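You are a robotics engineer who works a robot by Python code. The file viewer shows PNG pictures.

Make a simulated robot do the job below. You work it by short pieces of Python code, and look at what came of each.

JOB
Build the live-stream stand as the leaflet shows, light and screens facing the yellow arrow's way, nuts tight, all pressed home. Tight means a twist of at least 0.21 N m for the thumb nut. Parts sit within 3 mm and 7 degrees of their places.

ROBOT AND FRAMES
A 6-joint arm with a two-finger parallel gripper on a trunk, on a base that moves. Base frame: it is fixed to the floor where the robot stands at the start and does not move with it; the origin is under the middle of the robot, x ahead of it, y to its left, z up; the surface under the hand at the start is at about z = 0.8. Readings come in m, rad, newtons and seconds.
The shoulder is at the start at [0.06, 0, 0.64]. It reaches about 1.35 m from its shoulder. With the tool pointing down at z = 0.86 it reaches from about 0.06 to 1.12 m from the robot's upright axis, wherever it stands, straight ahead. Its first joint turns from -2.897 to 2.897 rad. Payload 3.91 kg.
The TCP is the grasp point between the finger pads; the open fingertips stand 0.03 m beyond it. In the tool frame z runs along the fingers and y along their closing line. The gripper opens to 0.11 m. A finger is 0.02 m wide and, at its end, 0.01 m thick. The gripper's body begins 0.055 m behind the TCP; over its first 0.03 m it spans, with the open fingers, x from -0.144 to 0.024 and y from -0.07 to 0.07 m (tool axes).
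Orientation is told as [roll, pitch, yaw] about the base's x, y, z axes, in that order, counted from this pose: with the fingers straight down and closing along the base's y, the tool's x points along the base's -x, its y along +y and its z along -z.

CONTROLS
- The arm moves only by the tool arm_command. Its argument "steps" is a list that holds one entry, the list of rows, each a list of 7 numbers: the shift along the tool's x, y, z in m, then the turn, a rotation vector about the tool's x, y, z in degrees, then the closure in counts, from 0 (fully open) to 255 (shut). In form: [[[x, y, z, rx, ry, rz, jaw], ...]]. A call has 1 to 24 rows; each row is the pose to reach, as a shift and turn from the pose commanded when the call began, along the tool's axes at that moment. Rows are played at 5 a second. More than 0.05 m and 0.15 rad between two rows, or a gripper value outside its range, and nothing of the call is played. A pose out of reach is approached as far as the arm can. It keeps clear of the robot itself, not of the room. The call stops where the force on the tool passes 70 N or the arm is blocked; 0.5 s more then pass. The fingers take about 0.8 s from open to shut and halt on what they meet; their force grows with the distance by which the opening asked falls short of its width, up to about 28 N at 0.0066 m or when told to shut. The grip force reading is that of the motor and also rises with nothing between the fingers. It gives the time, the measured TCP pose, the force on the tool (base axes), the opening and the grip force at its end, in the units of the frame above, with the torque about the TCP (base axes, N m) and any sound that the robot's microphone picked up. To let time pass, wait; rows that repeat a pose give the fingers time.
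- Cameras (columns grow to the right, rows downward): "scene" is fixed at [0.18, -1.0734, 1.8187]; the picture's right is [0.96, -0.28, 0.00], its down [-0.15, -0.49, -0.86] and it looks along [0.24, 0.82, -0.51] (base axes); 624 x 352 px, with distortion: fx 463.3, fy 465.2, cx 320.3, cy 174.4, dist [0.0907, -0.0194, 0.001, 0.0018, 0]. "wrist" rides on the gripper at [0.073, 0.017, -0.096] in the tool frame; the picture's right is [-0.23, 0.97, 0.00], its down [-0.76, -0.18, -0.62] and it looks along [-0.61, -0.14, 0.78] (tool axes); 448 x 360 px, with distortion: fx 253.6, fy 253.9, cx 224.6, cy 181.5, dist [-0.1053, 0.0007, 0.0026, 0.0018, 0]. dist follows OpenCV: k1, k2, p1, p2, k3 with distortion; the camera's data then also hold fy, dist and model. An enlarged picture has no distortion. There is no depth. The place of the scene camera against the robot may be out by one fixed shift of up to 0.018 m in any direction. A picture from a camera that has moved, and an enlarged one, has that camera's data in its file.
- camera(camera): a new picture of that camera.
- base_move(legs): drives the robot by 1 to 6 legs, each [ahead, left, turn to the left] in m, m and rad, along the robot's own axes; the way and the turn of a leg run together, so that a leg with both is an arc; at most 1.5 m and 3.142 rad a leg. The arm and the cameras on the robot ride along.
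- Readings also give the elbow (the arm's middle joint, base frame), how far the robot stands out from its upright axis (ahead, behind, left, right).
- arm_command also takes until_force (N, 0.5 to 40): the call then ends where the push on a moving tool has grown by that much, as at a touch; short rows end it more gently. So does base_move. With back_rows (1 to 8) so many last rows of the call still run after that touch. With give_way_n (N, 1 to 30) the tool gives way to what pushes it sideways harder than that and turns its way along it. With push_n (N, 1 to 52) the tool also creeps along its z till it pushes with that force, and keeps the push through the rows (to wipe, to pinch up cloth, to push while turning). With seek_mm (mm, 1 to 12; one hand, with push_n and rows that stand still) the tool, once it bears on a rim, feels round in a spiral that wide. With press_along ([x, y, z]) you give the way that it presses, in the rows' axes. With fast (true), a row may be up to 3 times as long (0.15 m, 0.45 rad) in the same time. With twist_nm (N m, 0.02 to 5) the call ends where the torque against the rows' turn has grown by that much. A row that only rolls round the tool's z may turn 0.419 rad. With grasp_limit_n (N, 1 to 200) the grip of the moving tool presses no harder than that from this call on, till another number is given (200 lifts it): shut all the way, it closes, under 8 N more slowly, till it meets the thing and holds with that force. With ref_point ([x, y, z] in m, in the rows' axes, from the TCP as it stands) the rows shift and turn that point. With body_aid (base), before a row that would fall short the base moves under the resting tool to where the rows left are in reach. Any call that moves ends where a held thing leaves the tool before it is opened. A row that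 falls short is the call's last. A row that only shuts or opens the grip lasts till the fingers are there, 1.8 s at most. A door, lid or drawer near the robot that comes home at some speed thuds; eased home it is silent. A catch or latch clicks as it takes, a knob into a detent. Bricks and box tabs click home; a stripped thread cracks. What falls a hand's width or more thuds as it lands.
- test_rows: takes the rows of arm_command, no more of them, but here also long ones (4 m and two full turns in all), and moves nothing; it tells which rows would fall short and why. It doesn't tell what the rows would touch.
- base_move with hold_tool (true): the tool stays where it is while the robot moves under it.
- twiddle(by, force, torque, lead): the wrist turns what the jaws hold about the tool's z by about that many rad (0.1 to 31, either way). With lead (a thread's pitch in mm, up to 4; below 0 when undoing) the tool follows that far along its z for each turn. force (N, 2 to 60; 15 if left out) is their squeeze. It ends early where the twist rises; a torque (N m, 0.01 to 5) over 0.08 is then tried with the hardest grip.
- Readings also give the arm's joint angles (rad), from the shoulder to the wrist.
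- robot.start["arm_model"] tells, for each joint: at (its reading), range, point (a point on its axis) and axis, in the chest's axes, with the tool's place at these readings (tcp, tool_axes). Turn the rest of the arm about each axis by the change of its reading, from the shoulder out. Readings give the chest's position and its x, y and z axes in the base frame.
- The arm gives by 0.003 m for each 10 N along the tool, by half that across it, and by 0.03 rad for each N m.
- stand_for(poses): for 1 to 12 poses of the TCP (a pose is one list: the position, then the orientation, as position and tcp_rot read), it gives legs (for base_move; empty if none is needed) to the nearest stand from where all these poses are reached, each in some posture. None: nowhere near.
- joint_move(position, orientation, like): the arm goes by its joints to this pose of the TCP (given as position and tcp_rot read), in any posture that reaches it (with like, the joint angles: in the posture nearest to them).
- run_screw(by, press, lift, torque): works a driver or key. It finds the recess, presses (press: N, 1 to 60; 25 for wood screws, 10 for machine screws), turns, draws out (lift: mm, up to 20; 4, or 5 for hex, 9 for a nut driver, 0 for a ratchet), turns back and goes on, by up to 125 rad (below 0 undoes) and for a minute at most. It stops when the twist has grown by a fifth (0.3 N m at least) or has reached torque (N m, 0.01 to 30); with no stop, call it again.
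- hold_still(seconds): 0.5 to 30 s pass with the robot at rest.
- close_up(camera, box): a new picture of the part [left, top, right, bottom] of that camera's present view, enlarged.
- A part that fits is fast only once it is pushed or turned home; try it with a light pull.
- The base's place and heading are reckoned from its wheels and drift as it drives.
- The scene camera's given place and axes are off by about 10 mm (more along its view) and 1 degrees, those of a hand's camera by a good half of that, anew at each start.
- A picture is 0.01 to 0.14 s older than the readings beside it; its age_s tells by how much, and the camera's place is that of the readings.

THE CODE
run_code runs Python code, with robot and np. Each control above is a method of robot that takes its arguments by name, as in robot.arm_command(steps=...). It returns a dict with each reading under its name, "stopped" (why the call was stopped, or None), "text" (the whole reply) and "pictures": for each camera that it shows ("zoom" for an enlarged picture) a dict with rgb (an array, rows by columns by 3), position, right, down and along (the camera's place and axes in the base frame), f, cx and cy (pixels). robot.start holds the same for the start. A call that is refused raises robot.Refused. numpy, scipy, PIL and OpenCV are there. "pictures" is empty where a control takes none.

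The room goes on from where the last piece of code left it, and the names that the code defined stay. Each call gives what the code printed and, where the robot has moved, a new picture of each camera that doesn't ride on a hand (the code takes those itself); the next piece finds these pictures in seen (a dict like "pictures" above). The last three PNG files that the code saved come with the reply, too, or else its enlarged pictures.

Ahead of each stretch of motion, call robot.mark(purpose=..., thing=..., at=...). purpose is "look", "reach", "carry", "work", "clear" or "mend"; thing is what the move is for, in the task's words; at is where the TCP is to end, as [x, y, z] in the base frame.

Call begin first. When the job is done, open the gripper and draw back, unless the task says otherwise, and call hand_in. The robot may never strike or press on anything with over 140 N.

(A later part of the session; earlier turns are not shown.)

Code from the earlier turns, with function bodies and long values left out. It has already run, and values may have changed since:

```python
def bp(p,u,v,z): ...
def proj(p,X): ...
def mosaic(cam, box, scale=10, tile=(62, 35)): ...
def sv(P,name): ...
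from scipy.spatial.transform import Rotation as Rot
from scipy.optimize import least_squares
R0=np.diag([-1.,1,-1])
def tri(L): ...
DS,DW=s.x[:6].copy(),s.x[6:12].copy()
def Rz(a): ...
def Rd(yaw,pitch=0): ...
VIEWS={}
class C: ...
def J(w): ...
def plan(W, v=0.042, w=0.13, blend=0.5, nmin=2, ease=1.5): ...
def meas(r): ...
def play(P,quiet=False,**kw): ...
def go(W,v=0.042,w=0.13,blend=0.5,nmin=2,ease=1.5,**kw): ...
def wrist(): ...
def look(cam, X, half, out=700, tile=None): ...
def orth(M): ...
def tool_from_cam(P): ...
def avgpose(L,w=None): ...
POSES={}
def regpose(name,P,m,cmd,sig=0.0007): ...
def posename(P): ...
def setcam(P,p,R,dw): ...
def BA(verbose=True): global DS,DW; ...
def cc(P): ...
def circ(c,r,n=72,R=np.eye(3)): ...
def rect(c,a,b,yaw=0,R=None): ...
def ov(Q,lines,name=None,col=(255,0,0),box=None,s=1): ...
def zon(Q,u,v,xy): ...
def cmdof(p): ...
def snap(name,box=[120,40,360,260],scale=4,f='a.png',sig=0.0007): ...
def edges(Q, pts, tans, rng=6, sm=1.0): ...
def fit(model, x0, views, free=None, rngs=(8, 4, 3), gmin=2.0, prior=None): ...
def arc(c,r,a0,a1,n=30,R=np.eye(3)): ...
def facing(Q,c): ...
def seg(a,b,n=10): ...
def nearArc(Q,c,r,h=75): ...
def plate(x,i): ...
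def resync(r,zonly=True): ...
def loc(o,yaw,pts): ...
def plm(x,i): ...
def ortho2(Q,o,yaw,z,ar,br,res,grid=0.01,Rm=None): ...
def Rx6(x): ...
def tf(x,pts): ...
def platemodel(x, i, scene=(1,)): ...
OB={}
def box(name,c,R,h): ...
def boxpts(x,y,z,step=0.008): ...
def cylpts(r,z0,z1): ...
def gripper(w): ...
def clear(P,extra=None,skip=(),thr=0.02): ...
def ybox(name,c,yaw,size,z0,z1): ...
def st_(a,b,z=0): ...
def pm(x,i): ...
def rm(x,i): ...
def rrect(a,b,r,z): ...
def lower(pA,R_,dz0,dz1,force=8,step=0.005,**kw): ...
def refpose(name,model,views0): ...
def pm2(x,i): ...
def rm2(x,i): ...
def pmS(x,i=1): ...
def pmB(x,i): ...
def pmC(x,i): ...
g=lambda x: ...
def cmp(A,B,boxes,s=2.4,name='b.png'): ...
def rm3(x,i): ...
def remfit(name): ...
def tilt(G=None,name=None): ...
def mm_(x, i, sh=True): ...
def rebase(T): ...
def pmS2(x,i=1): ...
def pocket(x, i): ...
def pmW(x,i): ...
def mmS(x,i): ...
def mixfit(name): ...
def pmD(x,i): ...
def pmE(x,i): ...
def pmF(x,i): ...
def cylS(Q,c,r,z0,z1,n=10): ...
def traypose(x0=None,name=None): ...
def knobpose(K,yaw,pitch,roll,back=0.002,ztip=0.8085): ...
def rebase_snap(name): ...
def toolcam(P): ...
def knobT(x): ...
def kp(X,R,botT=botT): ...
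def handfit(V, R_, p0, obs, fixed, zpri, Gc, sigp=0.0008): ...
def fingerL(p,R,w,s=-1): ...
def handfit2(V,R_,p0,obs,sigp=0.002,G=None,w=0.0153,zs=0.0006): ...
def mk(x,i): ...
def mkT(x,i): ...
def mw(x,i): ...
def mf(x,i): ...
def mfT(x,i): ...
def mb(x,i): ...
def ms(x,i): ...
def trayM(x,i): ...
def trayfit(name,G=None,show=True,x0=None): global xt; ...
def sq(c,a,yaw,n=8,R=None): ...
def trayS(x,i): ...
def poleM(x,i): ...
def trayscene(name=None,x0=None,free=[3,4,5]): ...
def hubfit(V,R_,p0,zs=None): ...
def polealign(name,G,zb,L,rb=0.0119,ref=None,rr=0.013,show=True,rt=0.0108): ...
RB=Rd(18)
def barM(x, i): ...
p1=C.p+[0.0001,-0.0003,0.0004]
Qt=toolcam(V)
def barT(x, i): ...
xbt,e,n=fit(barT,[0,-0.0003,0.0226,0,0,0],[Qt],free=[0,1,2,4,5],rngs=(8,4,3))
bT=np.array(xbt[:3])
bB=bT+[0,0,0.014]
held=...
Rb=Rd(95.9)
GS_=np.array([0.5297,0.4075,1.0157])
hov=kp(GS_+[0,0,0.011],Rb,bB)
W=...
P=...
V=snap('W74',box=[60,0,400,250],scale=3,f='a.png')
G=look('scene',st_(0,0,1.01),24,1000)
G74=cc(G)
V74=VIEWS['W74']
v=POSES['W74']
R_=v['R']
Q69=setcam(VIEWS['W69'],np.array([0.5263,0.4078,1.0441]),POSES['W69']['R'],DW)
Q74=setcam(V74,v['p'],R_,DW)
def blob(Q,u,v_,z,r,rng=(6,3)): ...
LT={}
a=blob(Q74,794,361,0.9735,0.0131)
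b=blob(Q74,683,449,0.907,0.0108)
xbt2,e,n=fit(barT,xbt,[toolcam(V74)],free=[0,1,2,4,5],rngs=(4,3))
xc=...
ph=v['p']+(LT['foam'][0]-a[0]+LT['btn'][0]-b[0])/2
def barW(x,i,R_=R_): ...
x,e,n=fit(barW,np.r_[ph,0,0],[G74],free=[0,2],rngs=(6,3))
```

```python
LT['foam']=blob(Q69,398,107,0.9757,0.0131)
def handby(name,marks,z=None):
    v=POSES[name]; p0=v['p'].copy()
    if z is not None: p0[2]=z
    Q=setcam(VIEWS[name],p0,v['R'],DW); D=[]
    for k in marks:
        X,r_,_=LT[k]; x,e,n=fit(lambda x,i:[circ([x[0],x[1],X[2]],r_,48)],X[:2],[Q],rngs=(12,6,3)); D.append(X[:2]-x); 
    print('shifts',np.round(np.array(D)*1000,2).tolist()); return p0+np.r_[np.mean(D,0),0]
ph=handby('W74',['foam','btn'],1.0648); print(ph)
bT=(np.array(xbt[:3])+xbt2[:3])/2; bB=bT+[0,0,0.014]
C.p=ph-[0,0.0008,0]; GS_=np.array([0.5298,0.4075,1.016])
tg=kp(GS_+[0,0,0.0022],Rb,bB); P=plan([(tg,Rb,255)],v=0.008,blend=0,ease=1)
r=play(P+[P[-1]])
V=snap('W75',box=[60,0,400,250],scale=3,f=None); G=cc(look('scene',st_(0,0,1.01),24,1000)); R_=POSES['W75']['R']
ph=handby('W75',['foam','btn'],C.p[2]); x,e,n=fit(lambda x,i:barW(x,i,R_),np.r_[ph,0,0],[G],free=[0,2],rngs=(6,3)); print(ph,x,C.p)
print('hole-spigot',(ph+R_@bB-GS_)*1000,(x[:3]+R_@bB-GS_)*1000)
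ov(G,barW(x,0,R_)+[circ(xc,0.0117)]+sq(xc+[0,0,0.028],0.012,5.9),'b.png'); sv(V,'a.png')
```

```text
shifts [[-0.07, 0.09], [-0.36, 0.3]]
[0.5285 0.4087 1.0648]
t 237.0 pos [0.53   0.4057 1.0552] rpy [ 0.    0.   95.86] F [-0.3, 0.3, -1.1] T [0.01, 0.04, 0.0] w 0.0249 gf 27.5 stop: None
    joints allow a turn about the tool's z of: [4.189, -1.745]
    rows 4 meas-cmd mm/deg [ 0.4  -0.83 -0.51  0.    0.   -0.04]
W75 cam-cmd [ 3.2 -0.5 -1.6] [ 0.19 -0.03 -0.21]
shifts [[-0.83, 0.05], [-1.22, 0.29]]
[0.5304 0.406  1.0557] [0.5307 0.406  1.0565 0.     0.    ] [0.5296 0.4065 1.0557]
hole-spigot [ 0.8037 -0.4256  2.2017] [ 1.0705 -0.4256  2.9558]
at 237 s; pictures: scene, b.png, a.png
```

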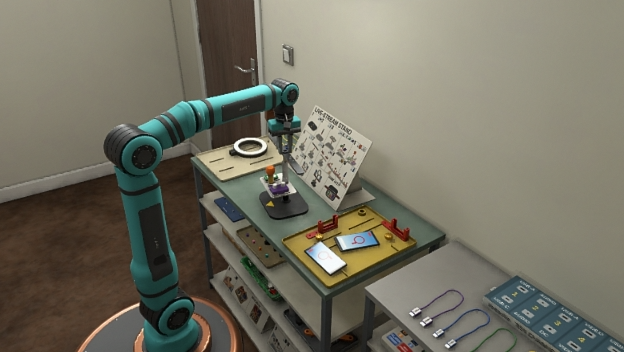

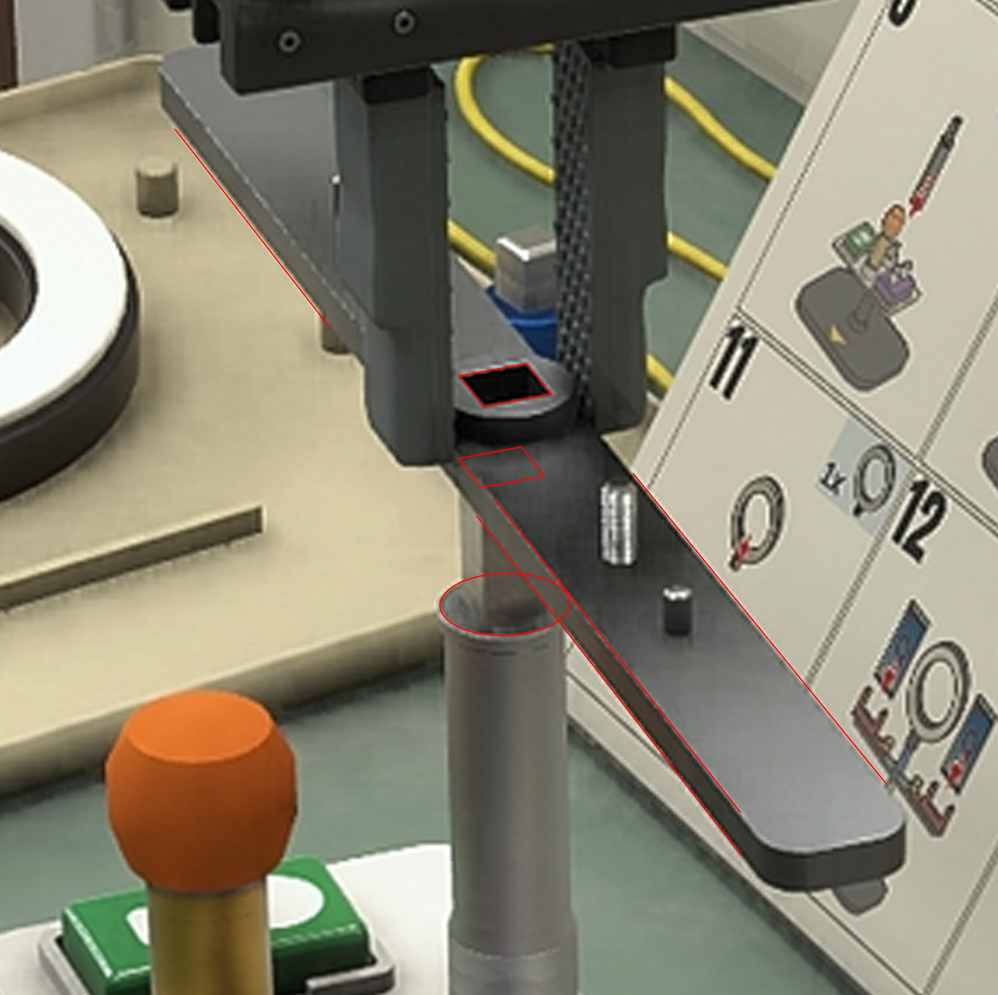

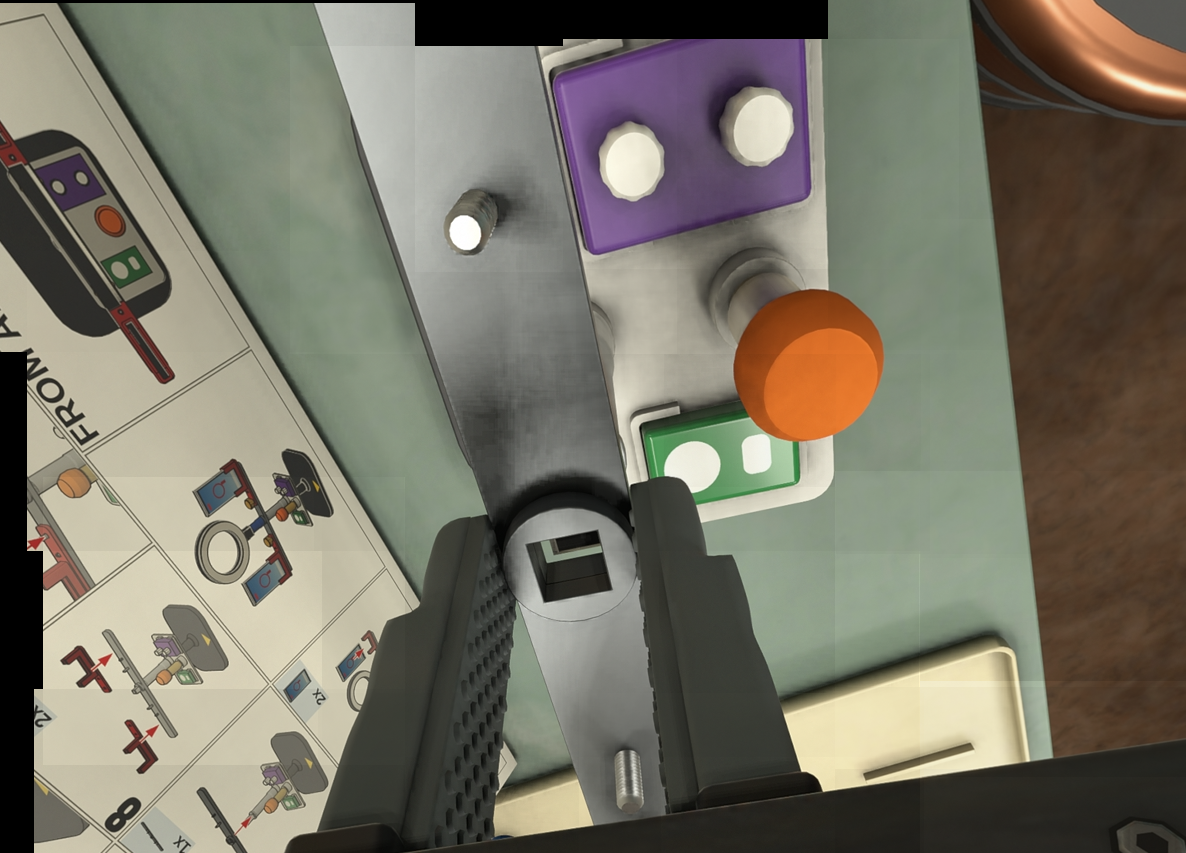

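```python
p0=C.p.copy(); robot.mark(purpose='work',thing='cross bar',at=(p0+[0,0,-0.0305]).tolist())
sh=np.array([-0.0007,0.0003,0])
r=play([(p0+sh-[0,0,d],Rb,255) for d in [0.001,0.003,0.005,0.008,0.012,0.016,0.020,0.024,0.027]],until_force=6)
if r['stopped']: print(resync(r,True),'dz',p0[2]-C.p[2])
else:
    r=play([(p0+sh-[0,0,d],Rb,255) for d in np.arange(0.029,0.0451,0.002)],until_force=17)
    if r['stopped']: print(resync(r,True),'dz',p0[2]-C.p[2])
V=snap('W76',box=[60,0,400,250],scale=3,f='a.png'); G=look('scene',st_(0,0,1.0),30,1000); sv(G,'b.png')
```

```text
t 239.2 pos [0.5289 0.4062 1.027 ] rpy [-0.17  0.06 95.86] F [-0.4, 1.8, 0.0] T [0.09, 0.01, -0.03] w 0.0249 gf 28.0 stop: None
    joints allow a turn about the tool's z of: [4.189, -1.745]
    rows 9 meas-cmd mm/deg [-0.   -0.63 -1.71 -0.04 -0.18 -0.04]
t 241.2 pos [0.5277 0.4063 1.0236] rpy [-0.57 -0.06 95.74] F [0.8, 0.8, -1.2] T [0.04, -0.06, 0.01] w 0.0249 gf 27.9 stop: stopped in row 7: the force on the tool changed by as much as was asked; the commanded pose now lies on the row's line, as far along as the tool got
    joints allow a turn about the tool's z of: [4.189, -1.745] | heard: snap | stopped in row 7: the force on the tool changed by as much as was asked; the commanded pose now lies on the row's line, as far along as the tool got
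    rows 9 meas-cmd mm/deg [-1.2  -0.53 12.89  0.12 -0.56 -0.16]
[0.5284 0.4067 1.0236] dz 0.03170286892556651
W76 cam-cmd [ 0.2  0.3 -0.3] [ 0.09 -0.5  -0.09]
at 241 s; pictures: scene, a.png, b.png
```

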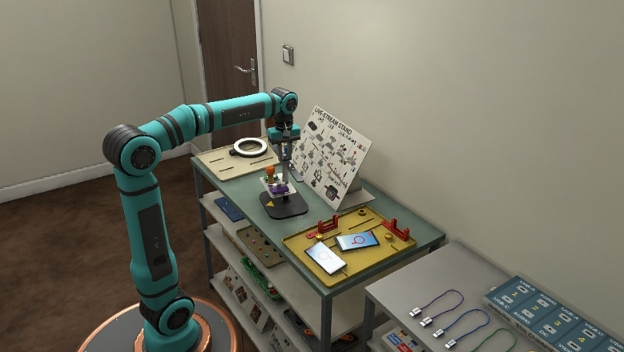

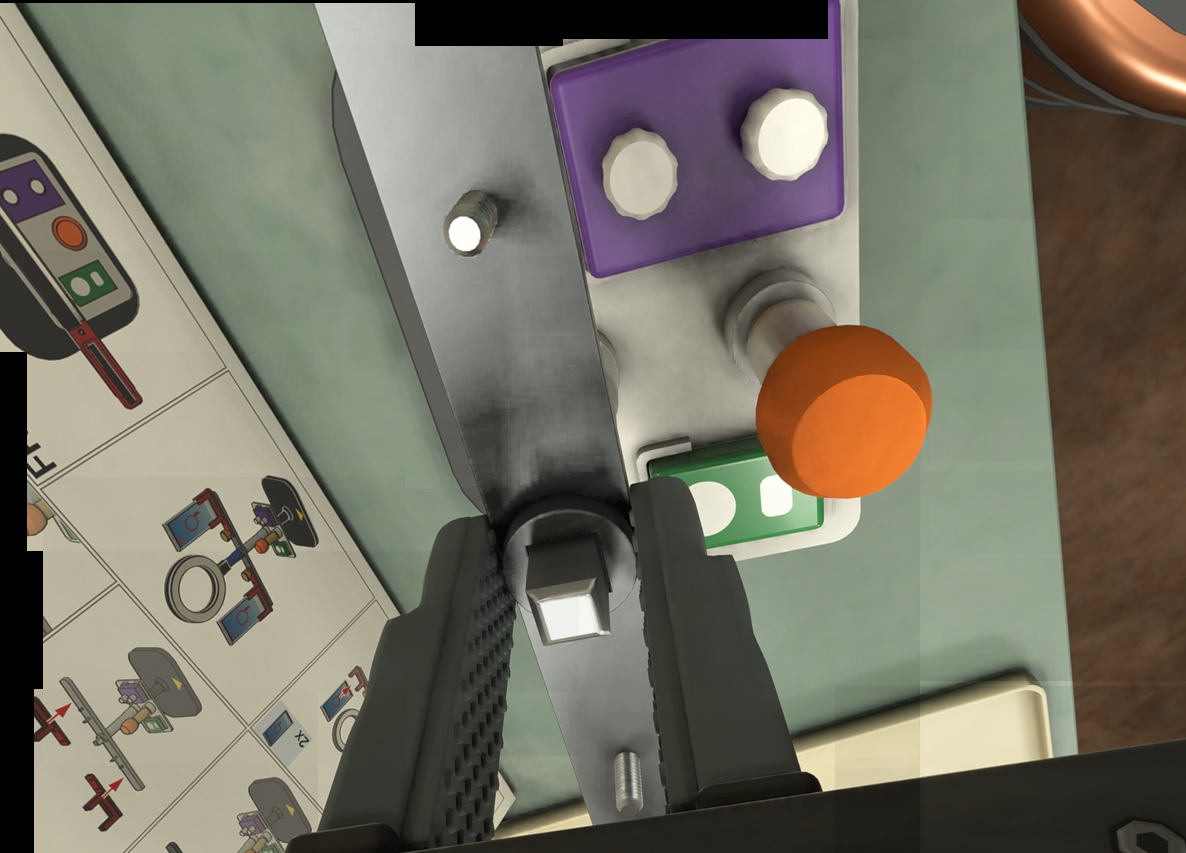

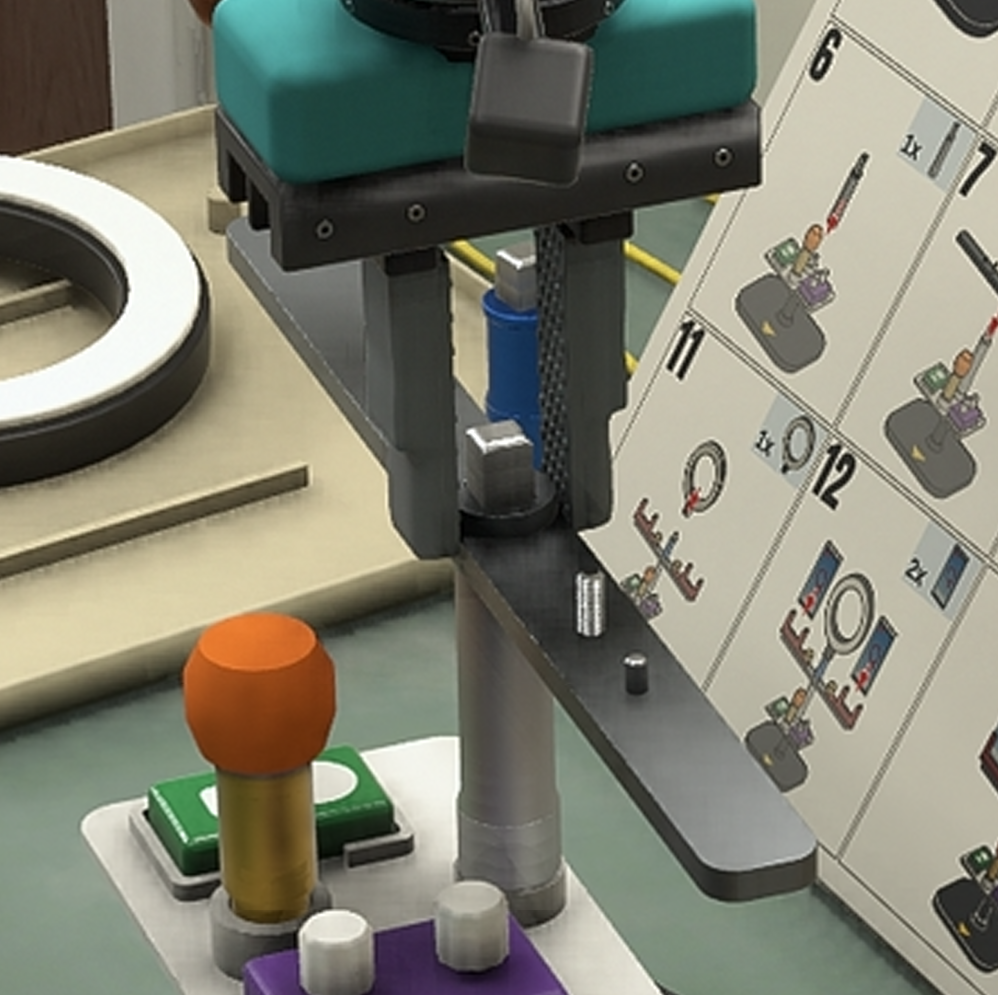

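```python
p0=C.p.copy()
r=play([(p0+[0,0,z],C.R,255) for z in np.arange(0.0006,0.0037,0.0006)],until_force=4)
if r['stopped']: print(resync(r,False))
GC1=look('scene',[0.62,0.19,0.825],22,1000); sv(GC1,'a.png')
GC2=look('scene',[0.865,0.11,0.825],20,1000); sv(GC2,'b.png')
sv(VIEWS['W24'],'c.png')
```

```text
t 242.7 pos [0.5277 0.4065 1.0237] rpy [-0.29  0.17 95.74] F [1.2, -0.1, -3.0] T [0.01, -0.08, 0.02] w 0.0249 gf 28.3 stop: stopped in row 5: the force on the tool changed by as much as was asked; the commanded pose now lies on the row's line, as far along as the tool got
    joints allow a turn about the tool's z of: [4.189, -1.745] | stopped in row 5: the force on the tool changed by as much as was asked; the commanded pose now lies on the row's line, as far along as the tool got
    rows 6 meas-cmd mm/deg [-1.2  -0.33 -3.91 -0.14 -0.3  -0.16]
[0.5285 0.4075 1.0241]
at 243 s; pictures: scene, a.png, b.png, c.png
```

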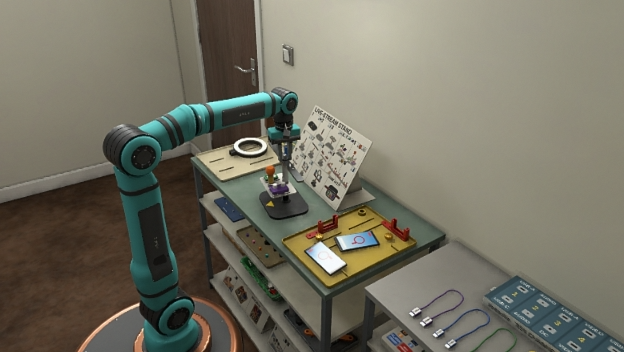

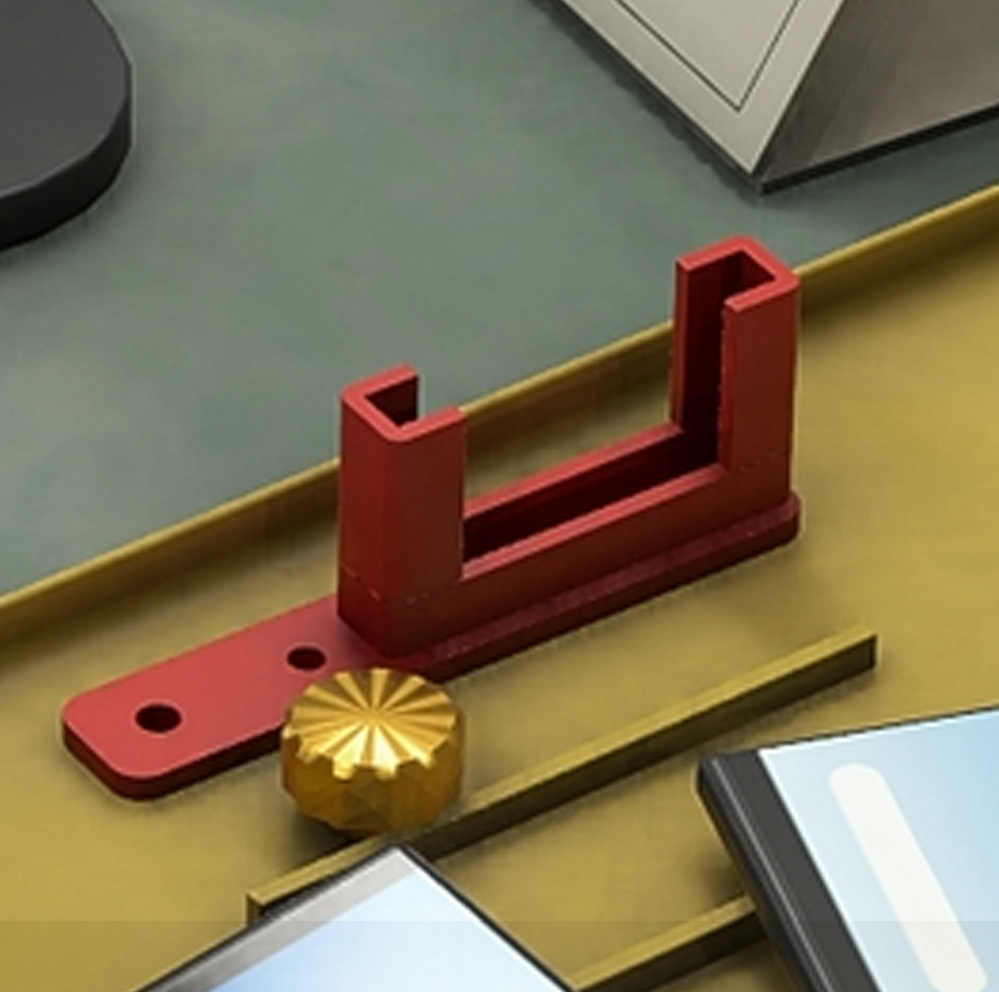

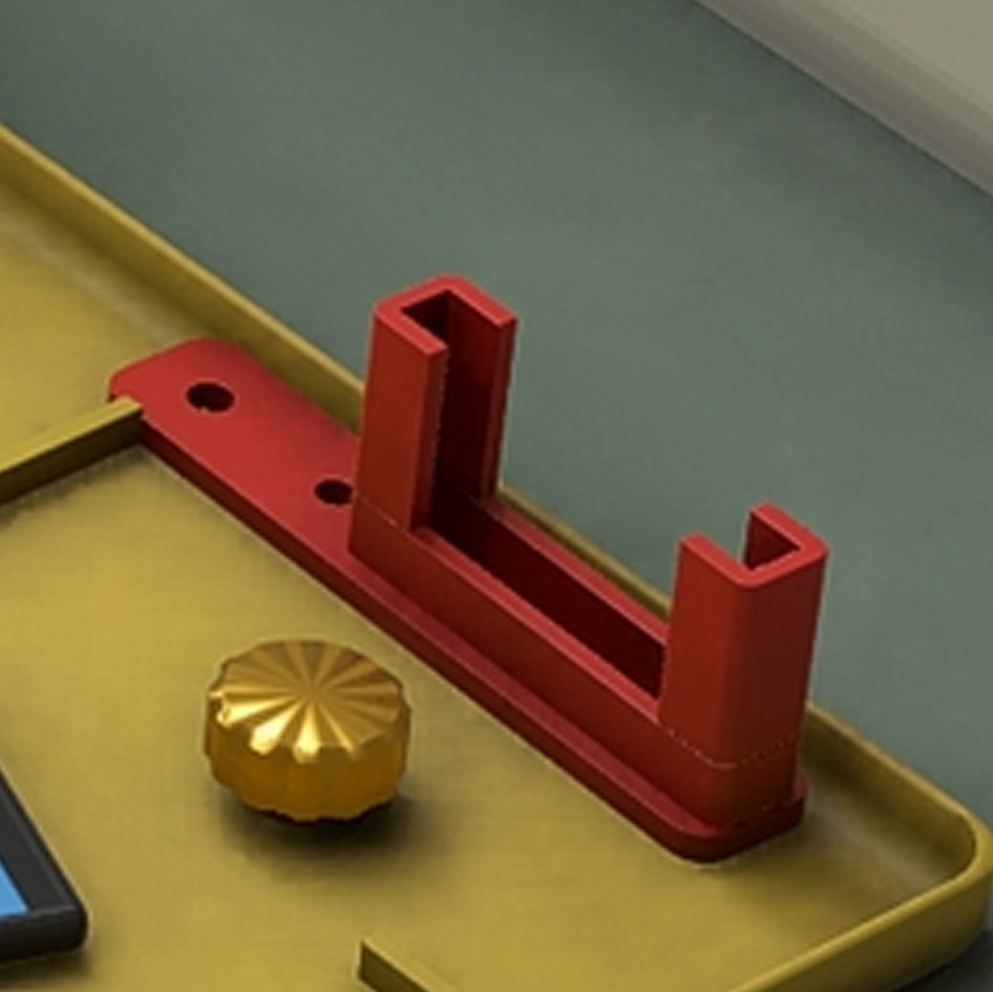

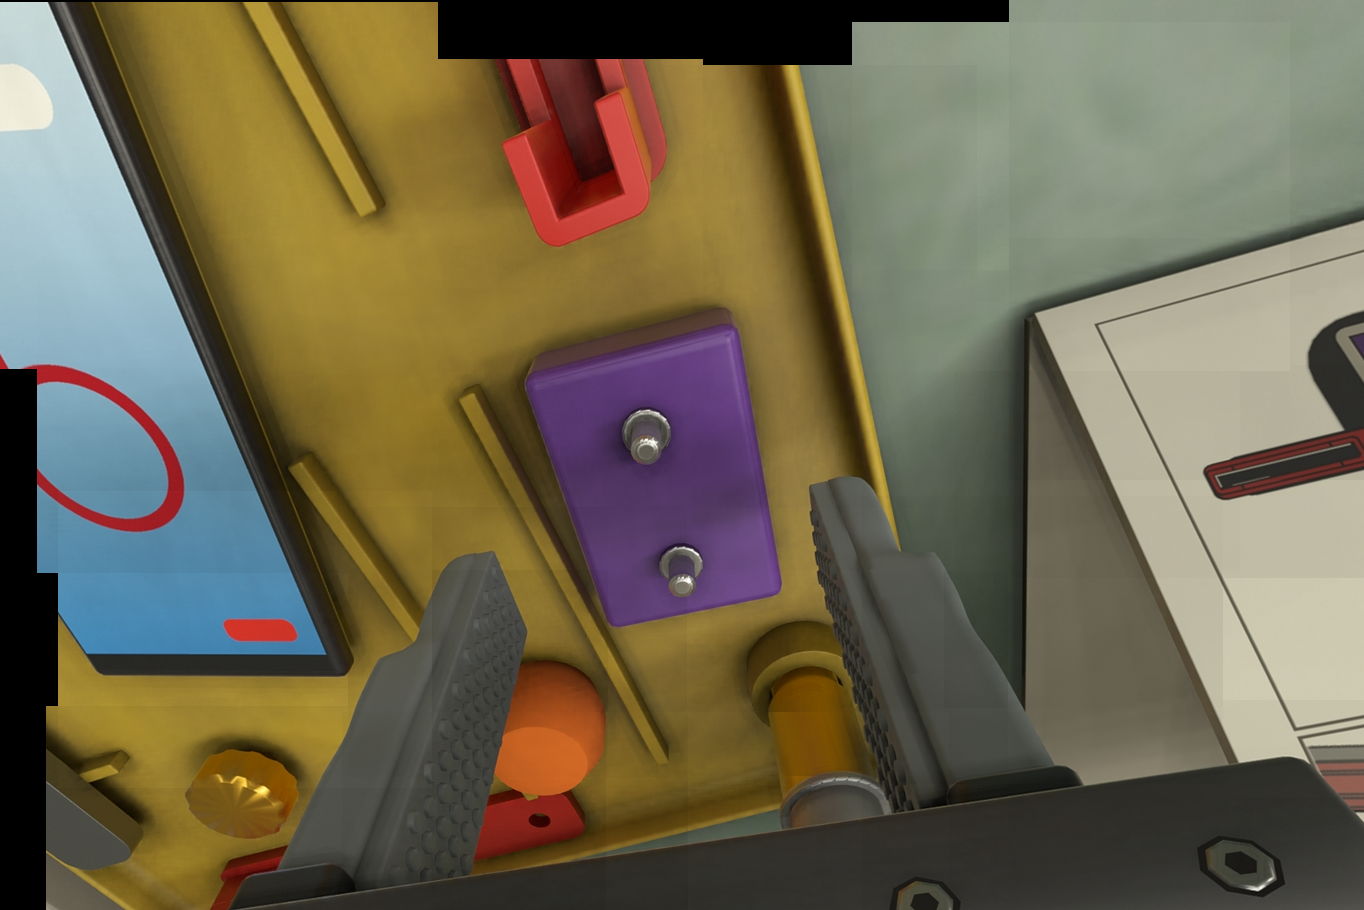

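```python
Gc1,Gc2=cc(GC1),cc(GC2)
def crP(pose,d):
    # pose: x,y,yaw of the big hole; a runs outward ; d: t,s,ui,uo,wu,h,hl
    t,s,ui,uo,wu,h,hl=d; R=Rz(pose[2]); f=lambda a,b,z:np.array([pose[0],pose[1],0.804])+R@[a,b,z]
    return np.array([f(0,0,t),f(s,0,t),f(ui,-wu,h),f(ui,wu,h),f(uo,-wu,h),f(uo,wu,h),f(ui,-wu,hl),f(uo,-wu,hl)])
o1=np.array([(159,717),(306,658),(466,410),(411,366),(731,309),(677,262),(461,581),(726,473)],float)
o2=np.array([(211,397),(334,492),(432,353),(517,319),(681,540),(766,503),(411,531),(658,724)],float)
def f(x): return np.r_[(proj(Gc1,crP(x[:3],x[6:]))-o1).ravel(),(proj(Gc2,crP(x[3:6],x[6:]))-o2).ravel(),(x[7]-0.0284)*3000,(x[6]-0.0045)*2000]
s=least_squares(f,[0.5599,0.1727,np.radians(15),0.8476,0.165,np.radians(-73.7),0.004,0.0284,0.05,0.1,0.009,0.049,0.016],x_scale=0.001); print(np.round(s.fun,1)); print(s.x[:3],np.degrees(s.x[2]),s.x[3:6],np.degrees(s.x[5]),s.x[6:]*1000)
CR1,CR2,CD=s.x[:3].copy(),s.x[3:6].copy(),s.x[6:].copy()
```

```text
[-0.5  0.9  0.1  0.3 -1.1  4.  -2.3 -1.1  2.8 -0.8 -0.3 -1.5  0.1 -1.4  1.4 -0.7  0.2 -0.3  1.5 -0.6  1.3  1.  -2.2  0.5  0.7 -1.6 -2.1 -0.7  1.1
  4.1 -0.5 -2.1 -1.6 -0.1]
[0.5578 0.1713 0.2873] 16.46375404094562 [ 0.8461  0.1644 -1.2911] -73.97535085380774 [  4.4679  27.8786  52.0453 104.0543   7.7997  47.1943  14.909 ]
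at 243 s; pictures: none, as the robot has not moved
```

```python
OB['bar']=(np.array([0.5297,0.4075,0.992]),Rz(np.radians(95.9)),np.array([0.164,0.013,0.004]))
OB['studs']=(np.array([0.5297,0.4075,1.003]),Rz(np.radians(95.9)),np.array([0.061,0.003,0.008]))
robot.mark(purpose='clear',thing='cross bar',at=(C.p+[0,0,0.04]).tolist())
r=play([(C.p-[0,0,0.0005],C.R,J(0.036))])
R1=Rd(np.degrees(CR1[2])); p1=np.r_[CR1[:2],0.848]+Rz(CR1[2])@[0.048,0,0]; hov=p1+[0,0,0.043]; jw=J(0.028)
W=[(C.p+[0,0,0.042],None,J(0.036)),([0.565,0.30,1.07],Rd(65),J(0.03)),([0.60,0.185,0.96],R1,jw),(hov+[0,0,0.016],R1,jw)]
P=plan(W,blend=0.4)+[(hov+[0,0,0.008],R1,jw),(hov+[0,0,0.002],R1,jw),(hov,R1,jw),(hov,R1,jw)]; clear(P,thr=0.025)
```

```text
t 243.2 pos [0.5286 0.4062 1.024 ] rpy [-0.29  0.23 95.74] F [0.0, 0.0, -0.7] T [0.01, 0.01, -0.01] w 0.036 gf 0.0 stop: None
    joints allow a turn about the tool's z of: [4.189, -1.745]
    rows 1 meas-cmd mm/deg [ 0.26 -1.34 -0.47 -0.2  -0.31 -0.16]
rows 19 clear: {'body-bar': (15, 13), 'fingers-cradle1': (8, 17), 'fingers-grey': (5, 0), 'fingers-bar': (-2, 8), 'fingers-studs': (14, 0)}
   end q [-0.07 -0.04  1.95 -0.    1.23 -0.22] max step 0.09 err 0.0000 margin 0.45
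at 243 s; pictures: scene
```

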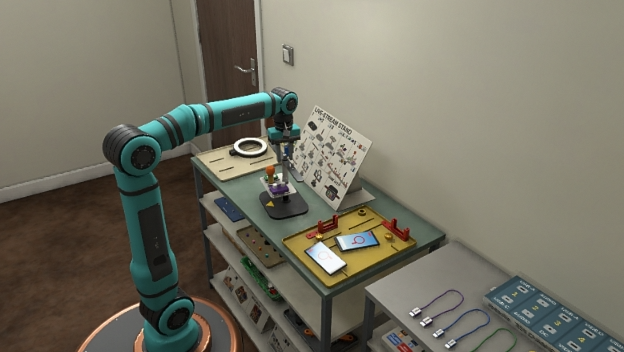

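```python
def gripper(w):
    G={'body':np.vstack([boxpts((-.024,.024),(-.058,.058),(-.11,-.055)),boxpts((-.045,-.024),(-.03,.03),(-.11,-.06)),cylpts(0.042,-0.11,-0.17)]),
       'housing':np.vstack([boxpts((-.144,-.09),(-.036,.036),(-.125,-.055)),boxpts((-.1,-.03),(-.015,.015),(-.15,-.125))]),
       'cam':np.vstack([boxpts((.06,.108),(0.0,.04),(-.135,-.085)),boxpts((.03,.09),(0.005,.03),(-.15,-.12))]),'wrist':cylpts(0.068,-0.16,-0.25)}
    f=np.vstack([boxpts((-.01,.01),(w/2,w/2+.01),(0.012,.03),0.004),boxpts((-.011,.011),(w/2,w/2+.016),(-.055,0.012),0.005)])
    G['fingers']=np.vstack([f,f*[1,-1,1]]); return G
R1=Rd(np.degrees(CR1[2]),8); tip=np.r_[CR1[:2],0.8195]+Rz(CR1[2])@[0.046,0,0]; p1=tip-R1[:,2]*0.03; hov=p1+[0,0,0.043]; jw=J(0.028)
W=[(C.p+[0,0,0.042],None,J(0.036)),([0.59,0.27,1.075],Rd(55,3),J(0.03)),([0.618,0.175,1.02],R1,jw),(hov+[0.002,-0.002,0.016],R1,jw)]
P=plan(W,blend=0.4)+[(hov+[0.0005,-0.0005,0.008],R1,jw),(hov+[0,0,0.002],R1,jw),(hov,R1,jw),(hov,R1,jw)]; clear(P+[(p1,R1,jw)],thr=0.035)
```

```text
rows 21 clear: {'body-bar': (21, 17), 'cam-bar': (33, 20), 'wrist-bar': (25, 20), 'fingers-table': (14, 20), 'fingers-cradle1': (3, 20), 'fingers-mic': (34, 0), 'fingers-grey': (5, 0), 'fingers-bar': (13, 0), 'fingers-studs': (14, 0)}
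   end q [-0.08  0.03  1.95 -0.03  1.29 -0.2 ] max step 0.10 err 0.0000 margin 0.40
at 243 s; pictures: none, as the robot has not moved
```

```python
robot.mark(purpose='reach',thing='cradle',at=p1.tolist())
r=play(P)
V=snap('W77',box=[90,0,370,250],scale=3.4,f=None); Q=cc(V)
def crM(pose,R=None,org=None,part='all'):
    t,s_,ui,uo,wu,h,hl=CD
    if R is None: R=Rz(pose[2]); org=np.array([pose[0],pose[1],0.804])
    f=lambda a,b,z:org+R@[a,b,z]; wp=CW
    L=[circ(f(0,0,t),0.0034,24,R),circ(f(s_,0,t),0.0029,24,R),seg(f(-0.006,wp,t),f(0.03,wp,t),12),seg(f(-0.006,-wp,t),f(0.03,-wp,t),12)]
    L+=[seg(f(0.040,s*wu,h),f(ui,s*wu,h),5) for s in(-1,1)]+[seg(f(U0,-0.005,h),f(U0,0.005,h),5)]
    return L
CW=0.012; U0=0.0375
ov(Q,crM(CR1),'a.png')
G=look('scene',st_(0,0,1.0),45,1000); sv(G,'b.png')
```

```text
t 247.7 pos [0.6063 0.1837 0.8916] rpy [ 0.    7.79 16.62] F [-0.5, 0.4, 0.4] T [0.02, 0.02, 0.01] w 0.0279 gf 0.0 stop: None
    joints allow a turn about the tool's z of: [3.142, -2.793]
    rows 20 meas-cmd mm/deg [ 0.38 -1.86 -0.61  0.06 -0.2   0.15]
W77 cam-cmd [ 2.1 -2.1 -0.2] [-0.13 -0.2   0.17]
at 248 s; pictures: scene, a.png, b.png
```

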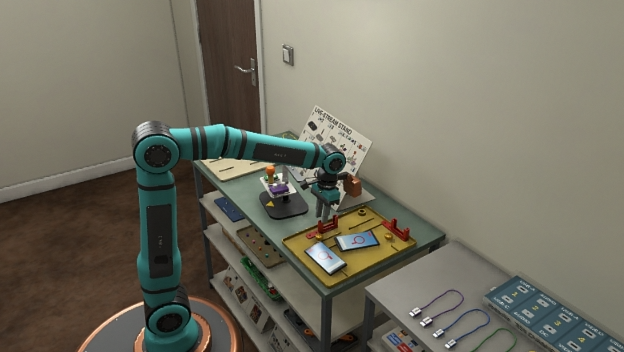

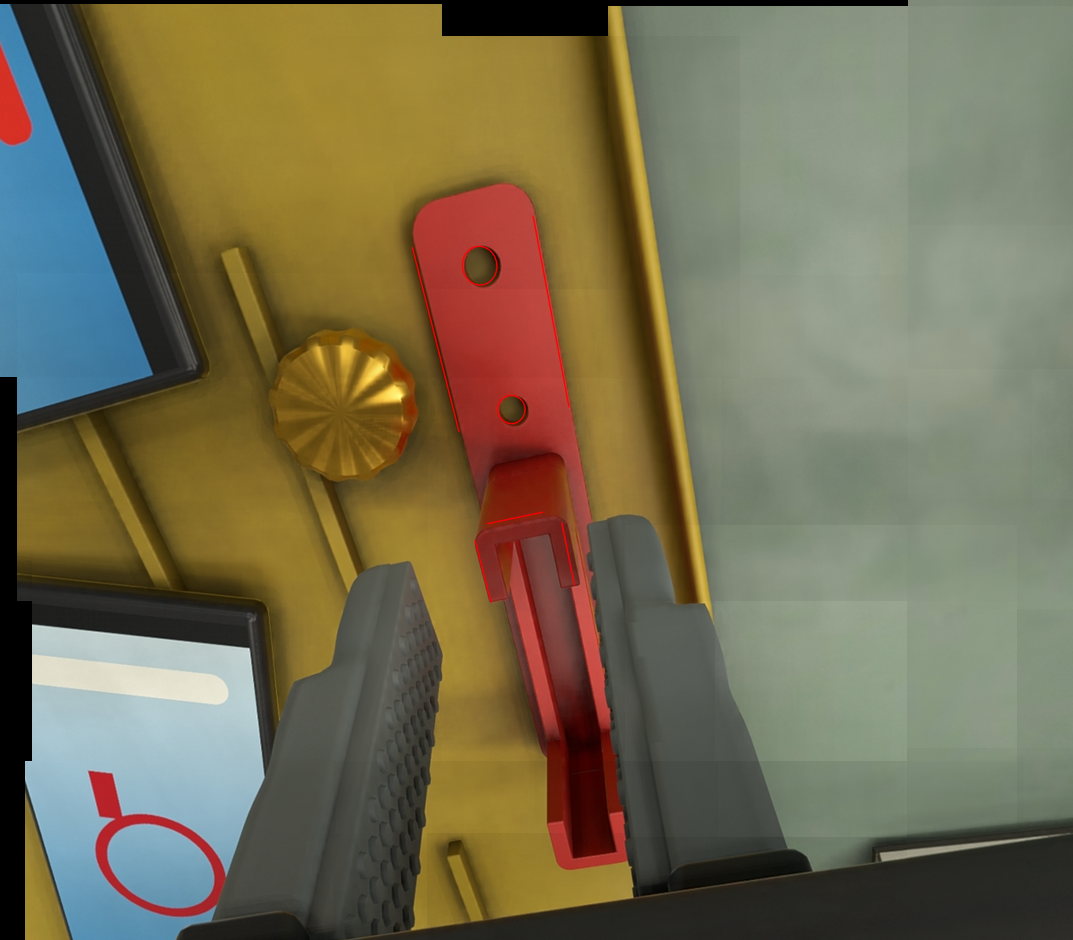

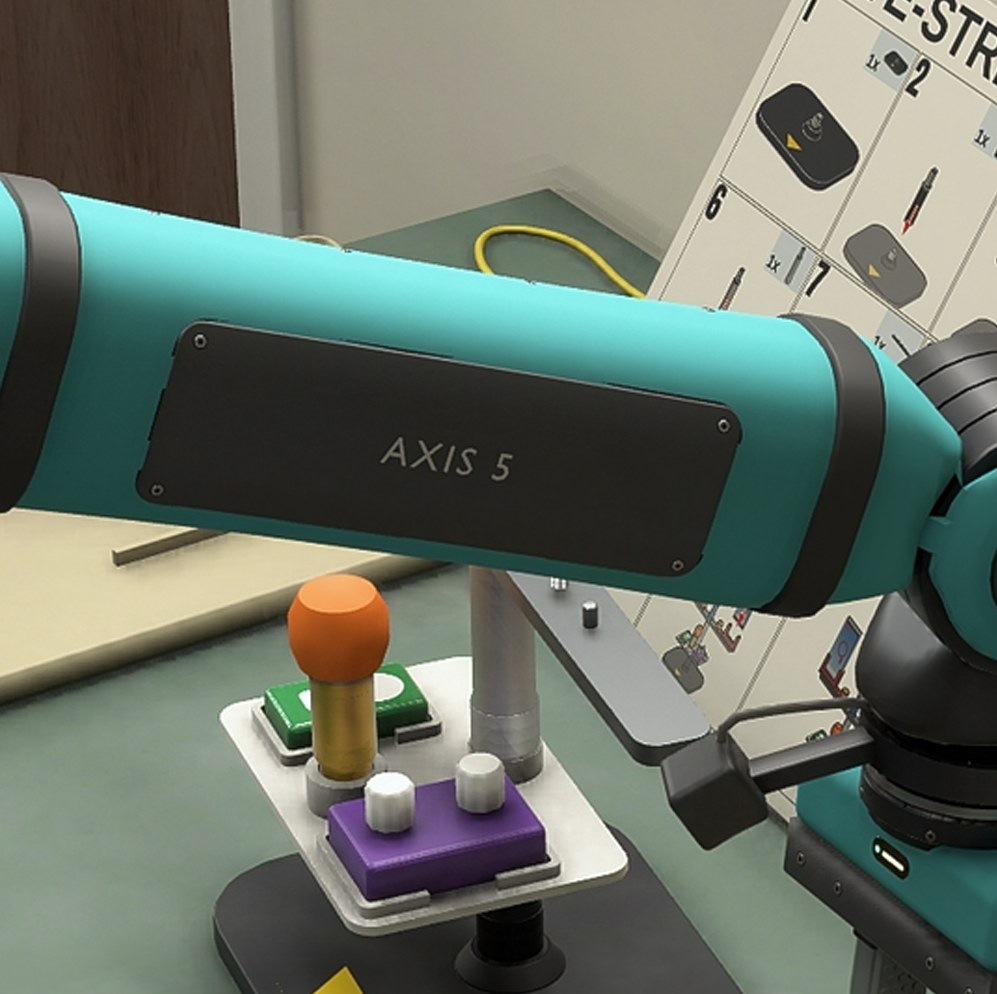

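```python
V77=VIEWS['W77']; Q77=cc(V77); v=POSES['W77']
def crF(x,i):
    global CW,U0,RH
    R=Rz(x[2]); org=np.array([x[0],x[1],0.804]); t,s_,ui,uo,wu,h,hl=CD; f=lambda a,b,z:org+R@[a,b,z]
    return [circ(f(0,0,t),x[3],24,R),circ(f(x[4],0,t),x[5],24,R),seg(f(-0.006,x[6],t),f(0.03,x[6],t),12),seg(f(-0.006,-x[6],t),f(0.03,-x[6],t),12)]+[seg(f(0.041,s*x[7],h),f(ui-0.001,s*x[7],h),5) for s in(-1,1)]+[seg(f(x[8],-0.005,h),f(x[8],0.005,h),5)]+[seg(f(0.107,-x[7],h),f(0.114,-x[7],h),4)]
x,e,n=fit(crF,np.r_[CR1,0.0034,0.028,0.0029,0.012,0.0079,0.0383],[Q77],rngs=(5,3)); print(x[:2],np.degrees(x[2]),x[3:]*1000,e)
CR1w=x[:3].copy(); RH1,CS,RH2,CW,WU,U0=x[3:]
N1=tri([(Q77,341,410),(Gc1,374,718)]); print('nut1',N1)
C.p=v['p']+[-0.0003,0.0004,0]; C.R=orth(C.R+v['R'])
R1=Rd(np.degrees(CR1w[2]),8); tip=np.r_[CR1w[:2],0.8195]+Rz(CR1w[2])@[0.0455,0,0]; p1=tip-R1[:,2]*0.03; jw=J(0.0245)
P=[(p1+[0,0,z],R1,jw) for z in (0.039,0.032,0.022,0.012,0.005,0.001,0,0)]
r=play(P,until_force=4)
if r['stopped']: print(resync(r))
else: r=play([(p1,R1,255)])
V=snap('W78',box=[90,0,370,250],scale=3.4,f='a.png')
```

```text
[0.5579 0.1719] 16.34496854999365 [ 3.6481 27.9879  3.117  11.9097  8.4805 38.2206] 0.13474614290581774
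nut1 [0.5847 0.1459 0.8212]
t 250.0 pos [0.6051 0.1875 0.8481] rpy [-0.06  7.91 16.27] F [0.2, -0.2, -0.2] T [0.02, 0.0, 0.0] w 0.0248 gf 0.1 stop: None
    joints allow a turn about the tool's z of: [3.142, -2.793]
    rows 8 meas-cmd mm/deg [-0.49  1.64 -1.11 -0.03 -0.11 -0.07]
t 250.6 pos [0.6048 0.1871 0.848 ] rpy [-0.06  7.91 16.27] F [0.4, 0.1, 0.0] T [0.0, -0.03, 0.03] w 0.016 gf 27.9 stop: None
    mean force: [-0.13, -0.01, 0.75] | joints allow a turn about the tool's z of: [3.142, -2.793]
    rows 1 meas-cmd mm/deg [-0.79  1.24 -1.21 -0.03 -0.11 -0.07]
W78 cam-cmd [ 0.5  0.  -1.2] [-0.12 -0.23 -0.15]
at 251 s; pictures: scene, a.png
```

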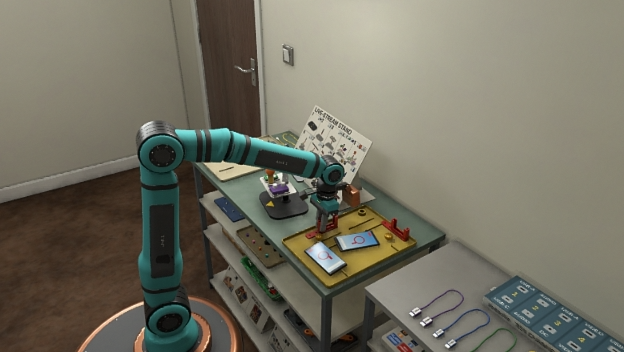

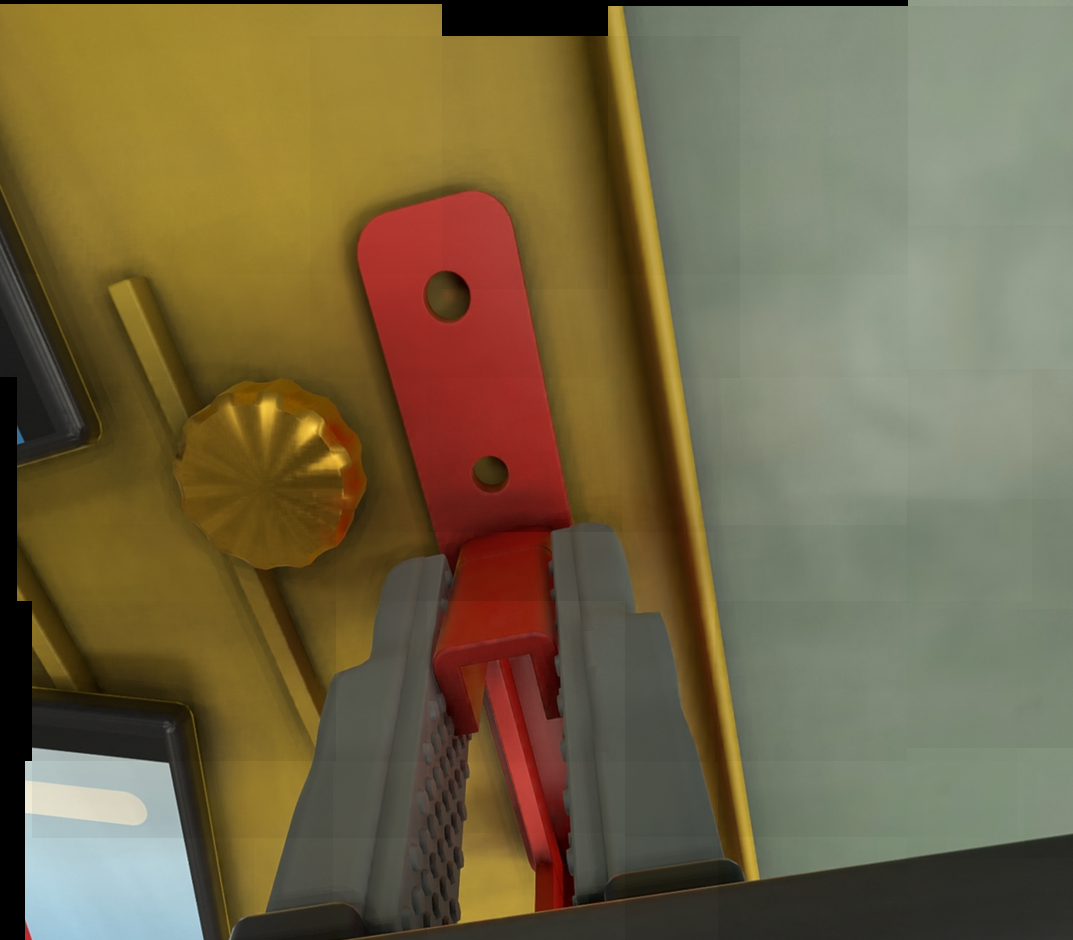

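```python
def crT(x,i):
    # x: big hole centre at plate top (tool frame), rotvec on top of Rc0 (cradle axes in the tool frame)
    R=Rot.from_rotvec(x[3:6]).as_matrix()@Rc0; org=np.array(x[:3]); t,s_,ui,uo,wu,h,hl=CD; f=lambda a,b,z:org+R@[a,b,z-t]
    return [circ(f(0,0,t),RH1,24,R),circ(f(CS,0,t),RH2,24,R),seg(f(-0.006,CW,t),f(0.028,CW,t),12),seg(f(-0.006,-CW,t),f(0.028,-CW,t),12),seg(f(U0,-0.005,h),f(U0,0.005,h),5)]
def crhand(name,CR):
    global Rc0
    v=POSES[name]; Rc0=v['R'].T@Rz(CR[2]); o=v['R'].T@(np.r_[CR[:2],0.804+CD[0]]-v['p'])
    x,e,n=fit(crT,np.r_[o,0,0,0],[toolcam(VIEWS[name])],free=[0,1,2,5],rngs=(10,5,3)); print(o,x[:3],np.degrees(x[3:]),e); return x
xcr=crhand('W78',CR1w)
def crpose(x): 
    R=Rot.from_rotvec(x[3:6]).as_matrix()@Rc0; return np.array(x[:3])-R[:,2]*CD[0],R
oT,RcT=crpose(xcr)
def crheld(oT,RcT): return np.vstack([boxpts((-0.013,0.12),(-0.012,0.012),(0,0.005),0.008),boxpts((0.038,0.119),(-0.0085,0.0085),(0.005,0.047),0.008)])@RcT.T+oT
held=crheld(oT,RcT); del OB['cradle1']
AX=np.array([0.5297,0.4075,0]); 
def barpt(b,z,yaw=95.9): return AX+Rz(np.radians(yaw))@[b,0,0]+[0,0,z]
Rc=Rz(np.radians(95.9))@RcT.T; hov=barpt(0.0576,1.0107+0.010)-Rc@oT; print(hov,Rot.from_matrix(Rc@R0.T).as_euler('xyz',degrees=True))
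W=[(C.p+[0,0,0.03],None,255),([0.62,0.172,0.99],None,255),([0.61,0.20,1.09],Rd(30,8),255),([0.53,0.45,1.10],Rc,255),(hov+[0.001,-0.010,0.013],Rc,255)]
P=plan(W,blend=0.45)+[(hov+[0,-0.004,0.007],Rc,255),(hov+[0,-0.001,0.002],Rc,255),(hov,Rc,255),(hov,Rc,255)]
clear(P,extra={'w':0.017,'held':held},thr=0.03)
```

```text
[ 0.0438 -0.0007  0.046 ] [0.0439 0.0001 0.0463] [0.    0.    0.126] 0.21681916189314532
[0.5187 0.5143 1.065 ] [-0.1023  7.8582 95.9022]
rows 22 clear: {'body-bar': (24, 1), 'fingers-table': (28, 0), 'held-table': (15, 0), 'held-grey': (25, 16), 'held-bar': (25, 20), 'held-studs': (10, 20)}
Traceback (most recent call last):
  File "code30", line 29, in clear
    q2,e=ik(p+C.off,R,q,ch); mx=max(mx,np.abs(q2-q).max()); me=max(me,e); q=q2; mg=min(mg,np.min(np.minimum(q-RG[:,0],RG[:,1]-q)[JI]))
         ~~^^^^^^^^^^^^^^^^
  File "code9", line 18, in ik
    s=least_squares(f,np.clip(q[JI],RG[JI,0]+1e-3,RG[JI,1]-1e-3),bounds=(RG[JI,0],RG[JI,1]))
  File "code9", line 17, in f
    q[JI]=x; a,b=fk(q,chest); return np.r_[a-p,0.3*Rot.from_matrix(b@R.T).as_rotvec()]
                 ~~^^^^^^^^^
  File "code9", line 8, in fk
    Rj=Rot.from_rotvec(a*(q[j]-AT[j])).as_matrix()
       ~~~~~~~~~~~~~~~^^^^^^^^^^^^^^^^
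ValueError: Expected `rot_vec` to have shape (3,) or (N, 3), got ()
at 251 s; pictures: none, as the robot has not moved
```

```python
am=robot.start['arm_model']
AX=np.array(am['axis']); SAX=np.array([0.5297,0.4075,0])
def barpt(b,z,yaw=95.9): return SAX+Rz(np.radians(yaw))@[b,0,0]+[0,0,z]
clear(P,extra={'w':0.017,'held':held},thr=0.03)
robot.mark(purpose='carry',thing='cradle',at=(barpt(0.0576,0.9957)-Rc@oT).tolist())
r=play(P)
V=snap('W79',box=[90,0,370,250],scale=3.4,f='a.png'); G=look('scene',st_(0,0.06,1.02),26,1000); sv(G,'b.png')
```

```text
rows 22 clear: {'body-bar': (24, 1), 'fingers-table': (28, 0), 'held-table': (15, 0), 'held-grey': (25, 16), 'held-bar': (25, 20), 'held-studs': (10, 20)}
   end q [-0.7   0.03  1.56 -0.11  1.63 -0.97] max step 0.07 err 0.0000 margin 0.29
t 255.2 pos [0.5194 0.5151 1.0642] rpy [-0.06  8.02 95.57] F [0.4, 0.5, -0.4] T [-0.02, -0.03, 0.03] w 0.016 gf 27.6 stop: None
    joints allow a turn about the tool's z of: [3.84, -1.92]
    rows 22 meas-cmd mm/deg [ 0.73  0.77 -0.83 -0.17  0.03 -0.34]
W79 cam-cmd [ 1.5  0.3 -0. ] [ 0.03  0.   -0.35]
at 255 s; pictures: scene, a.png, b.png
```

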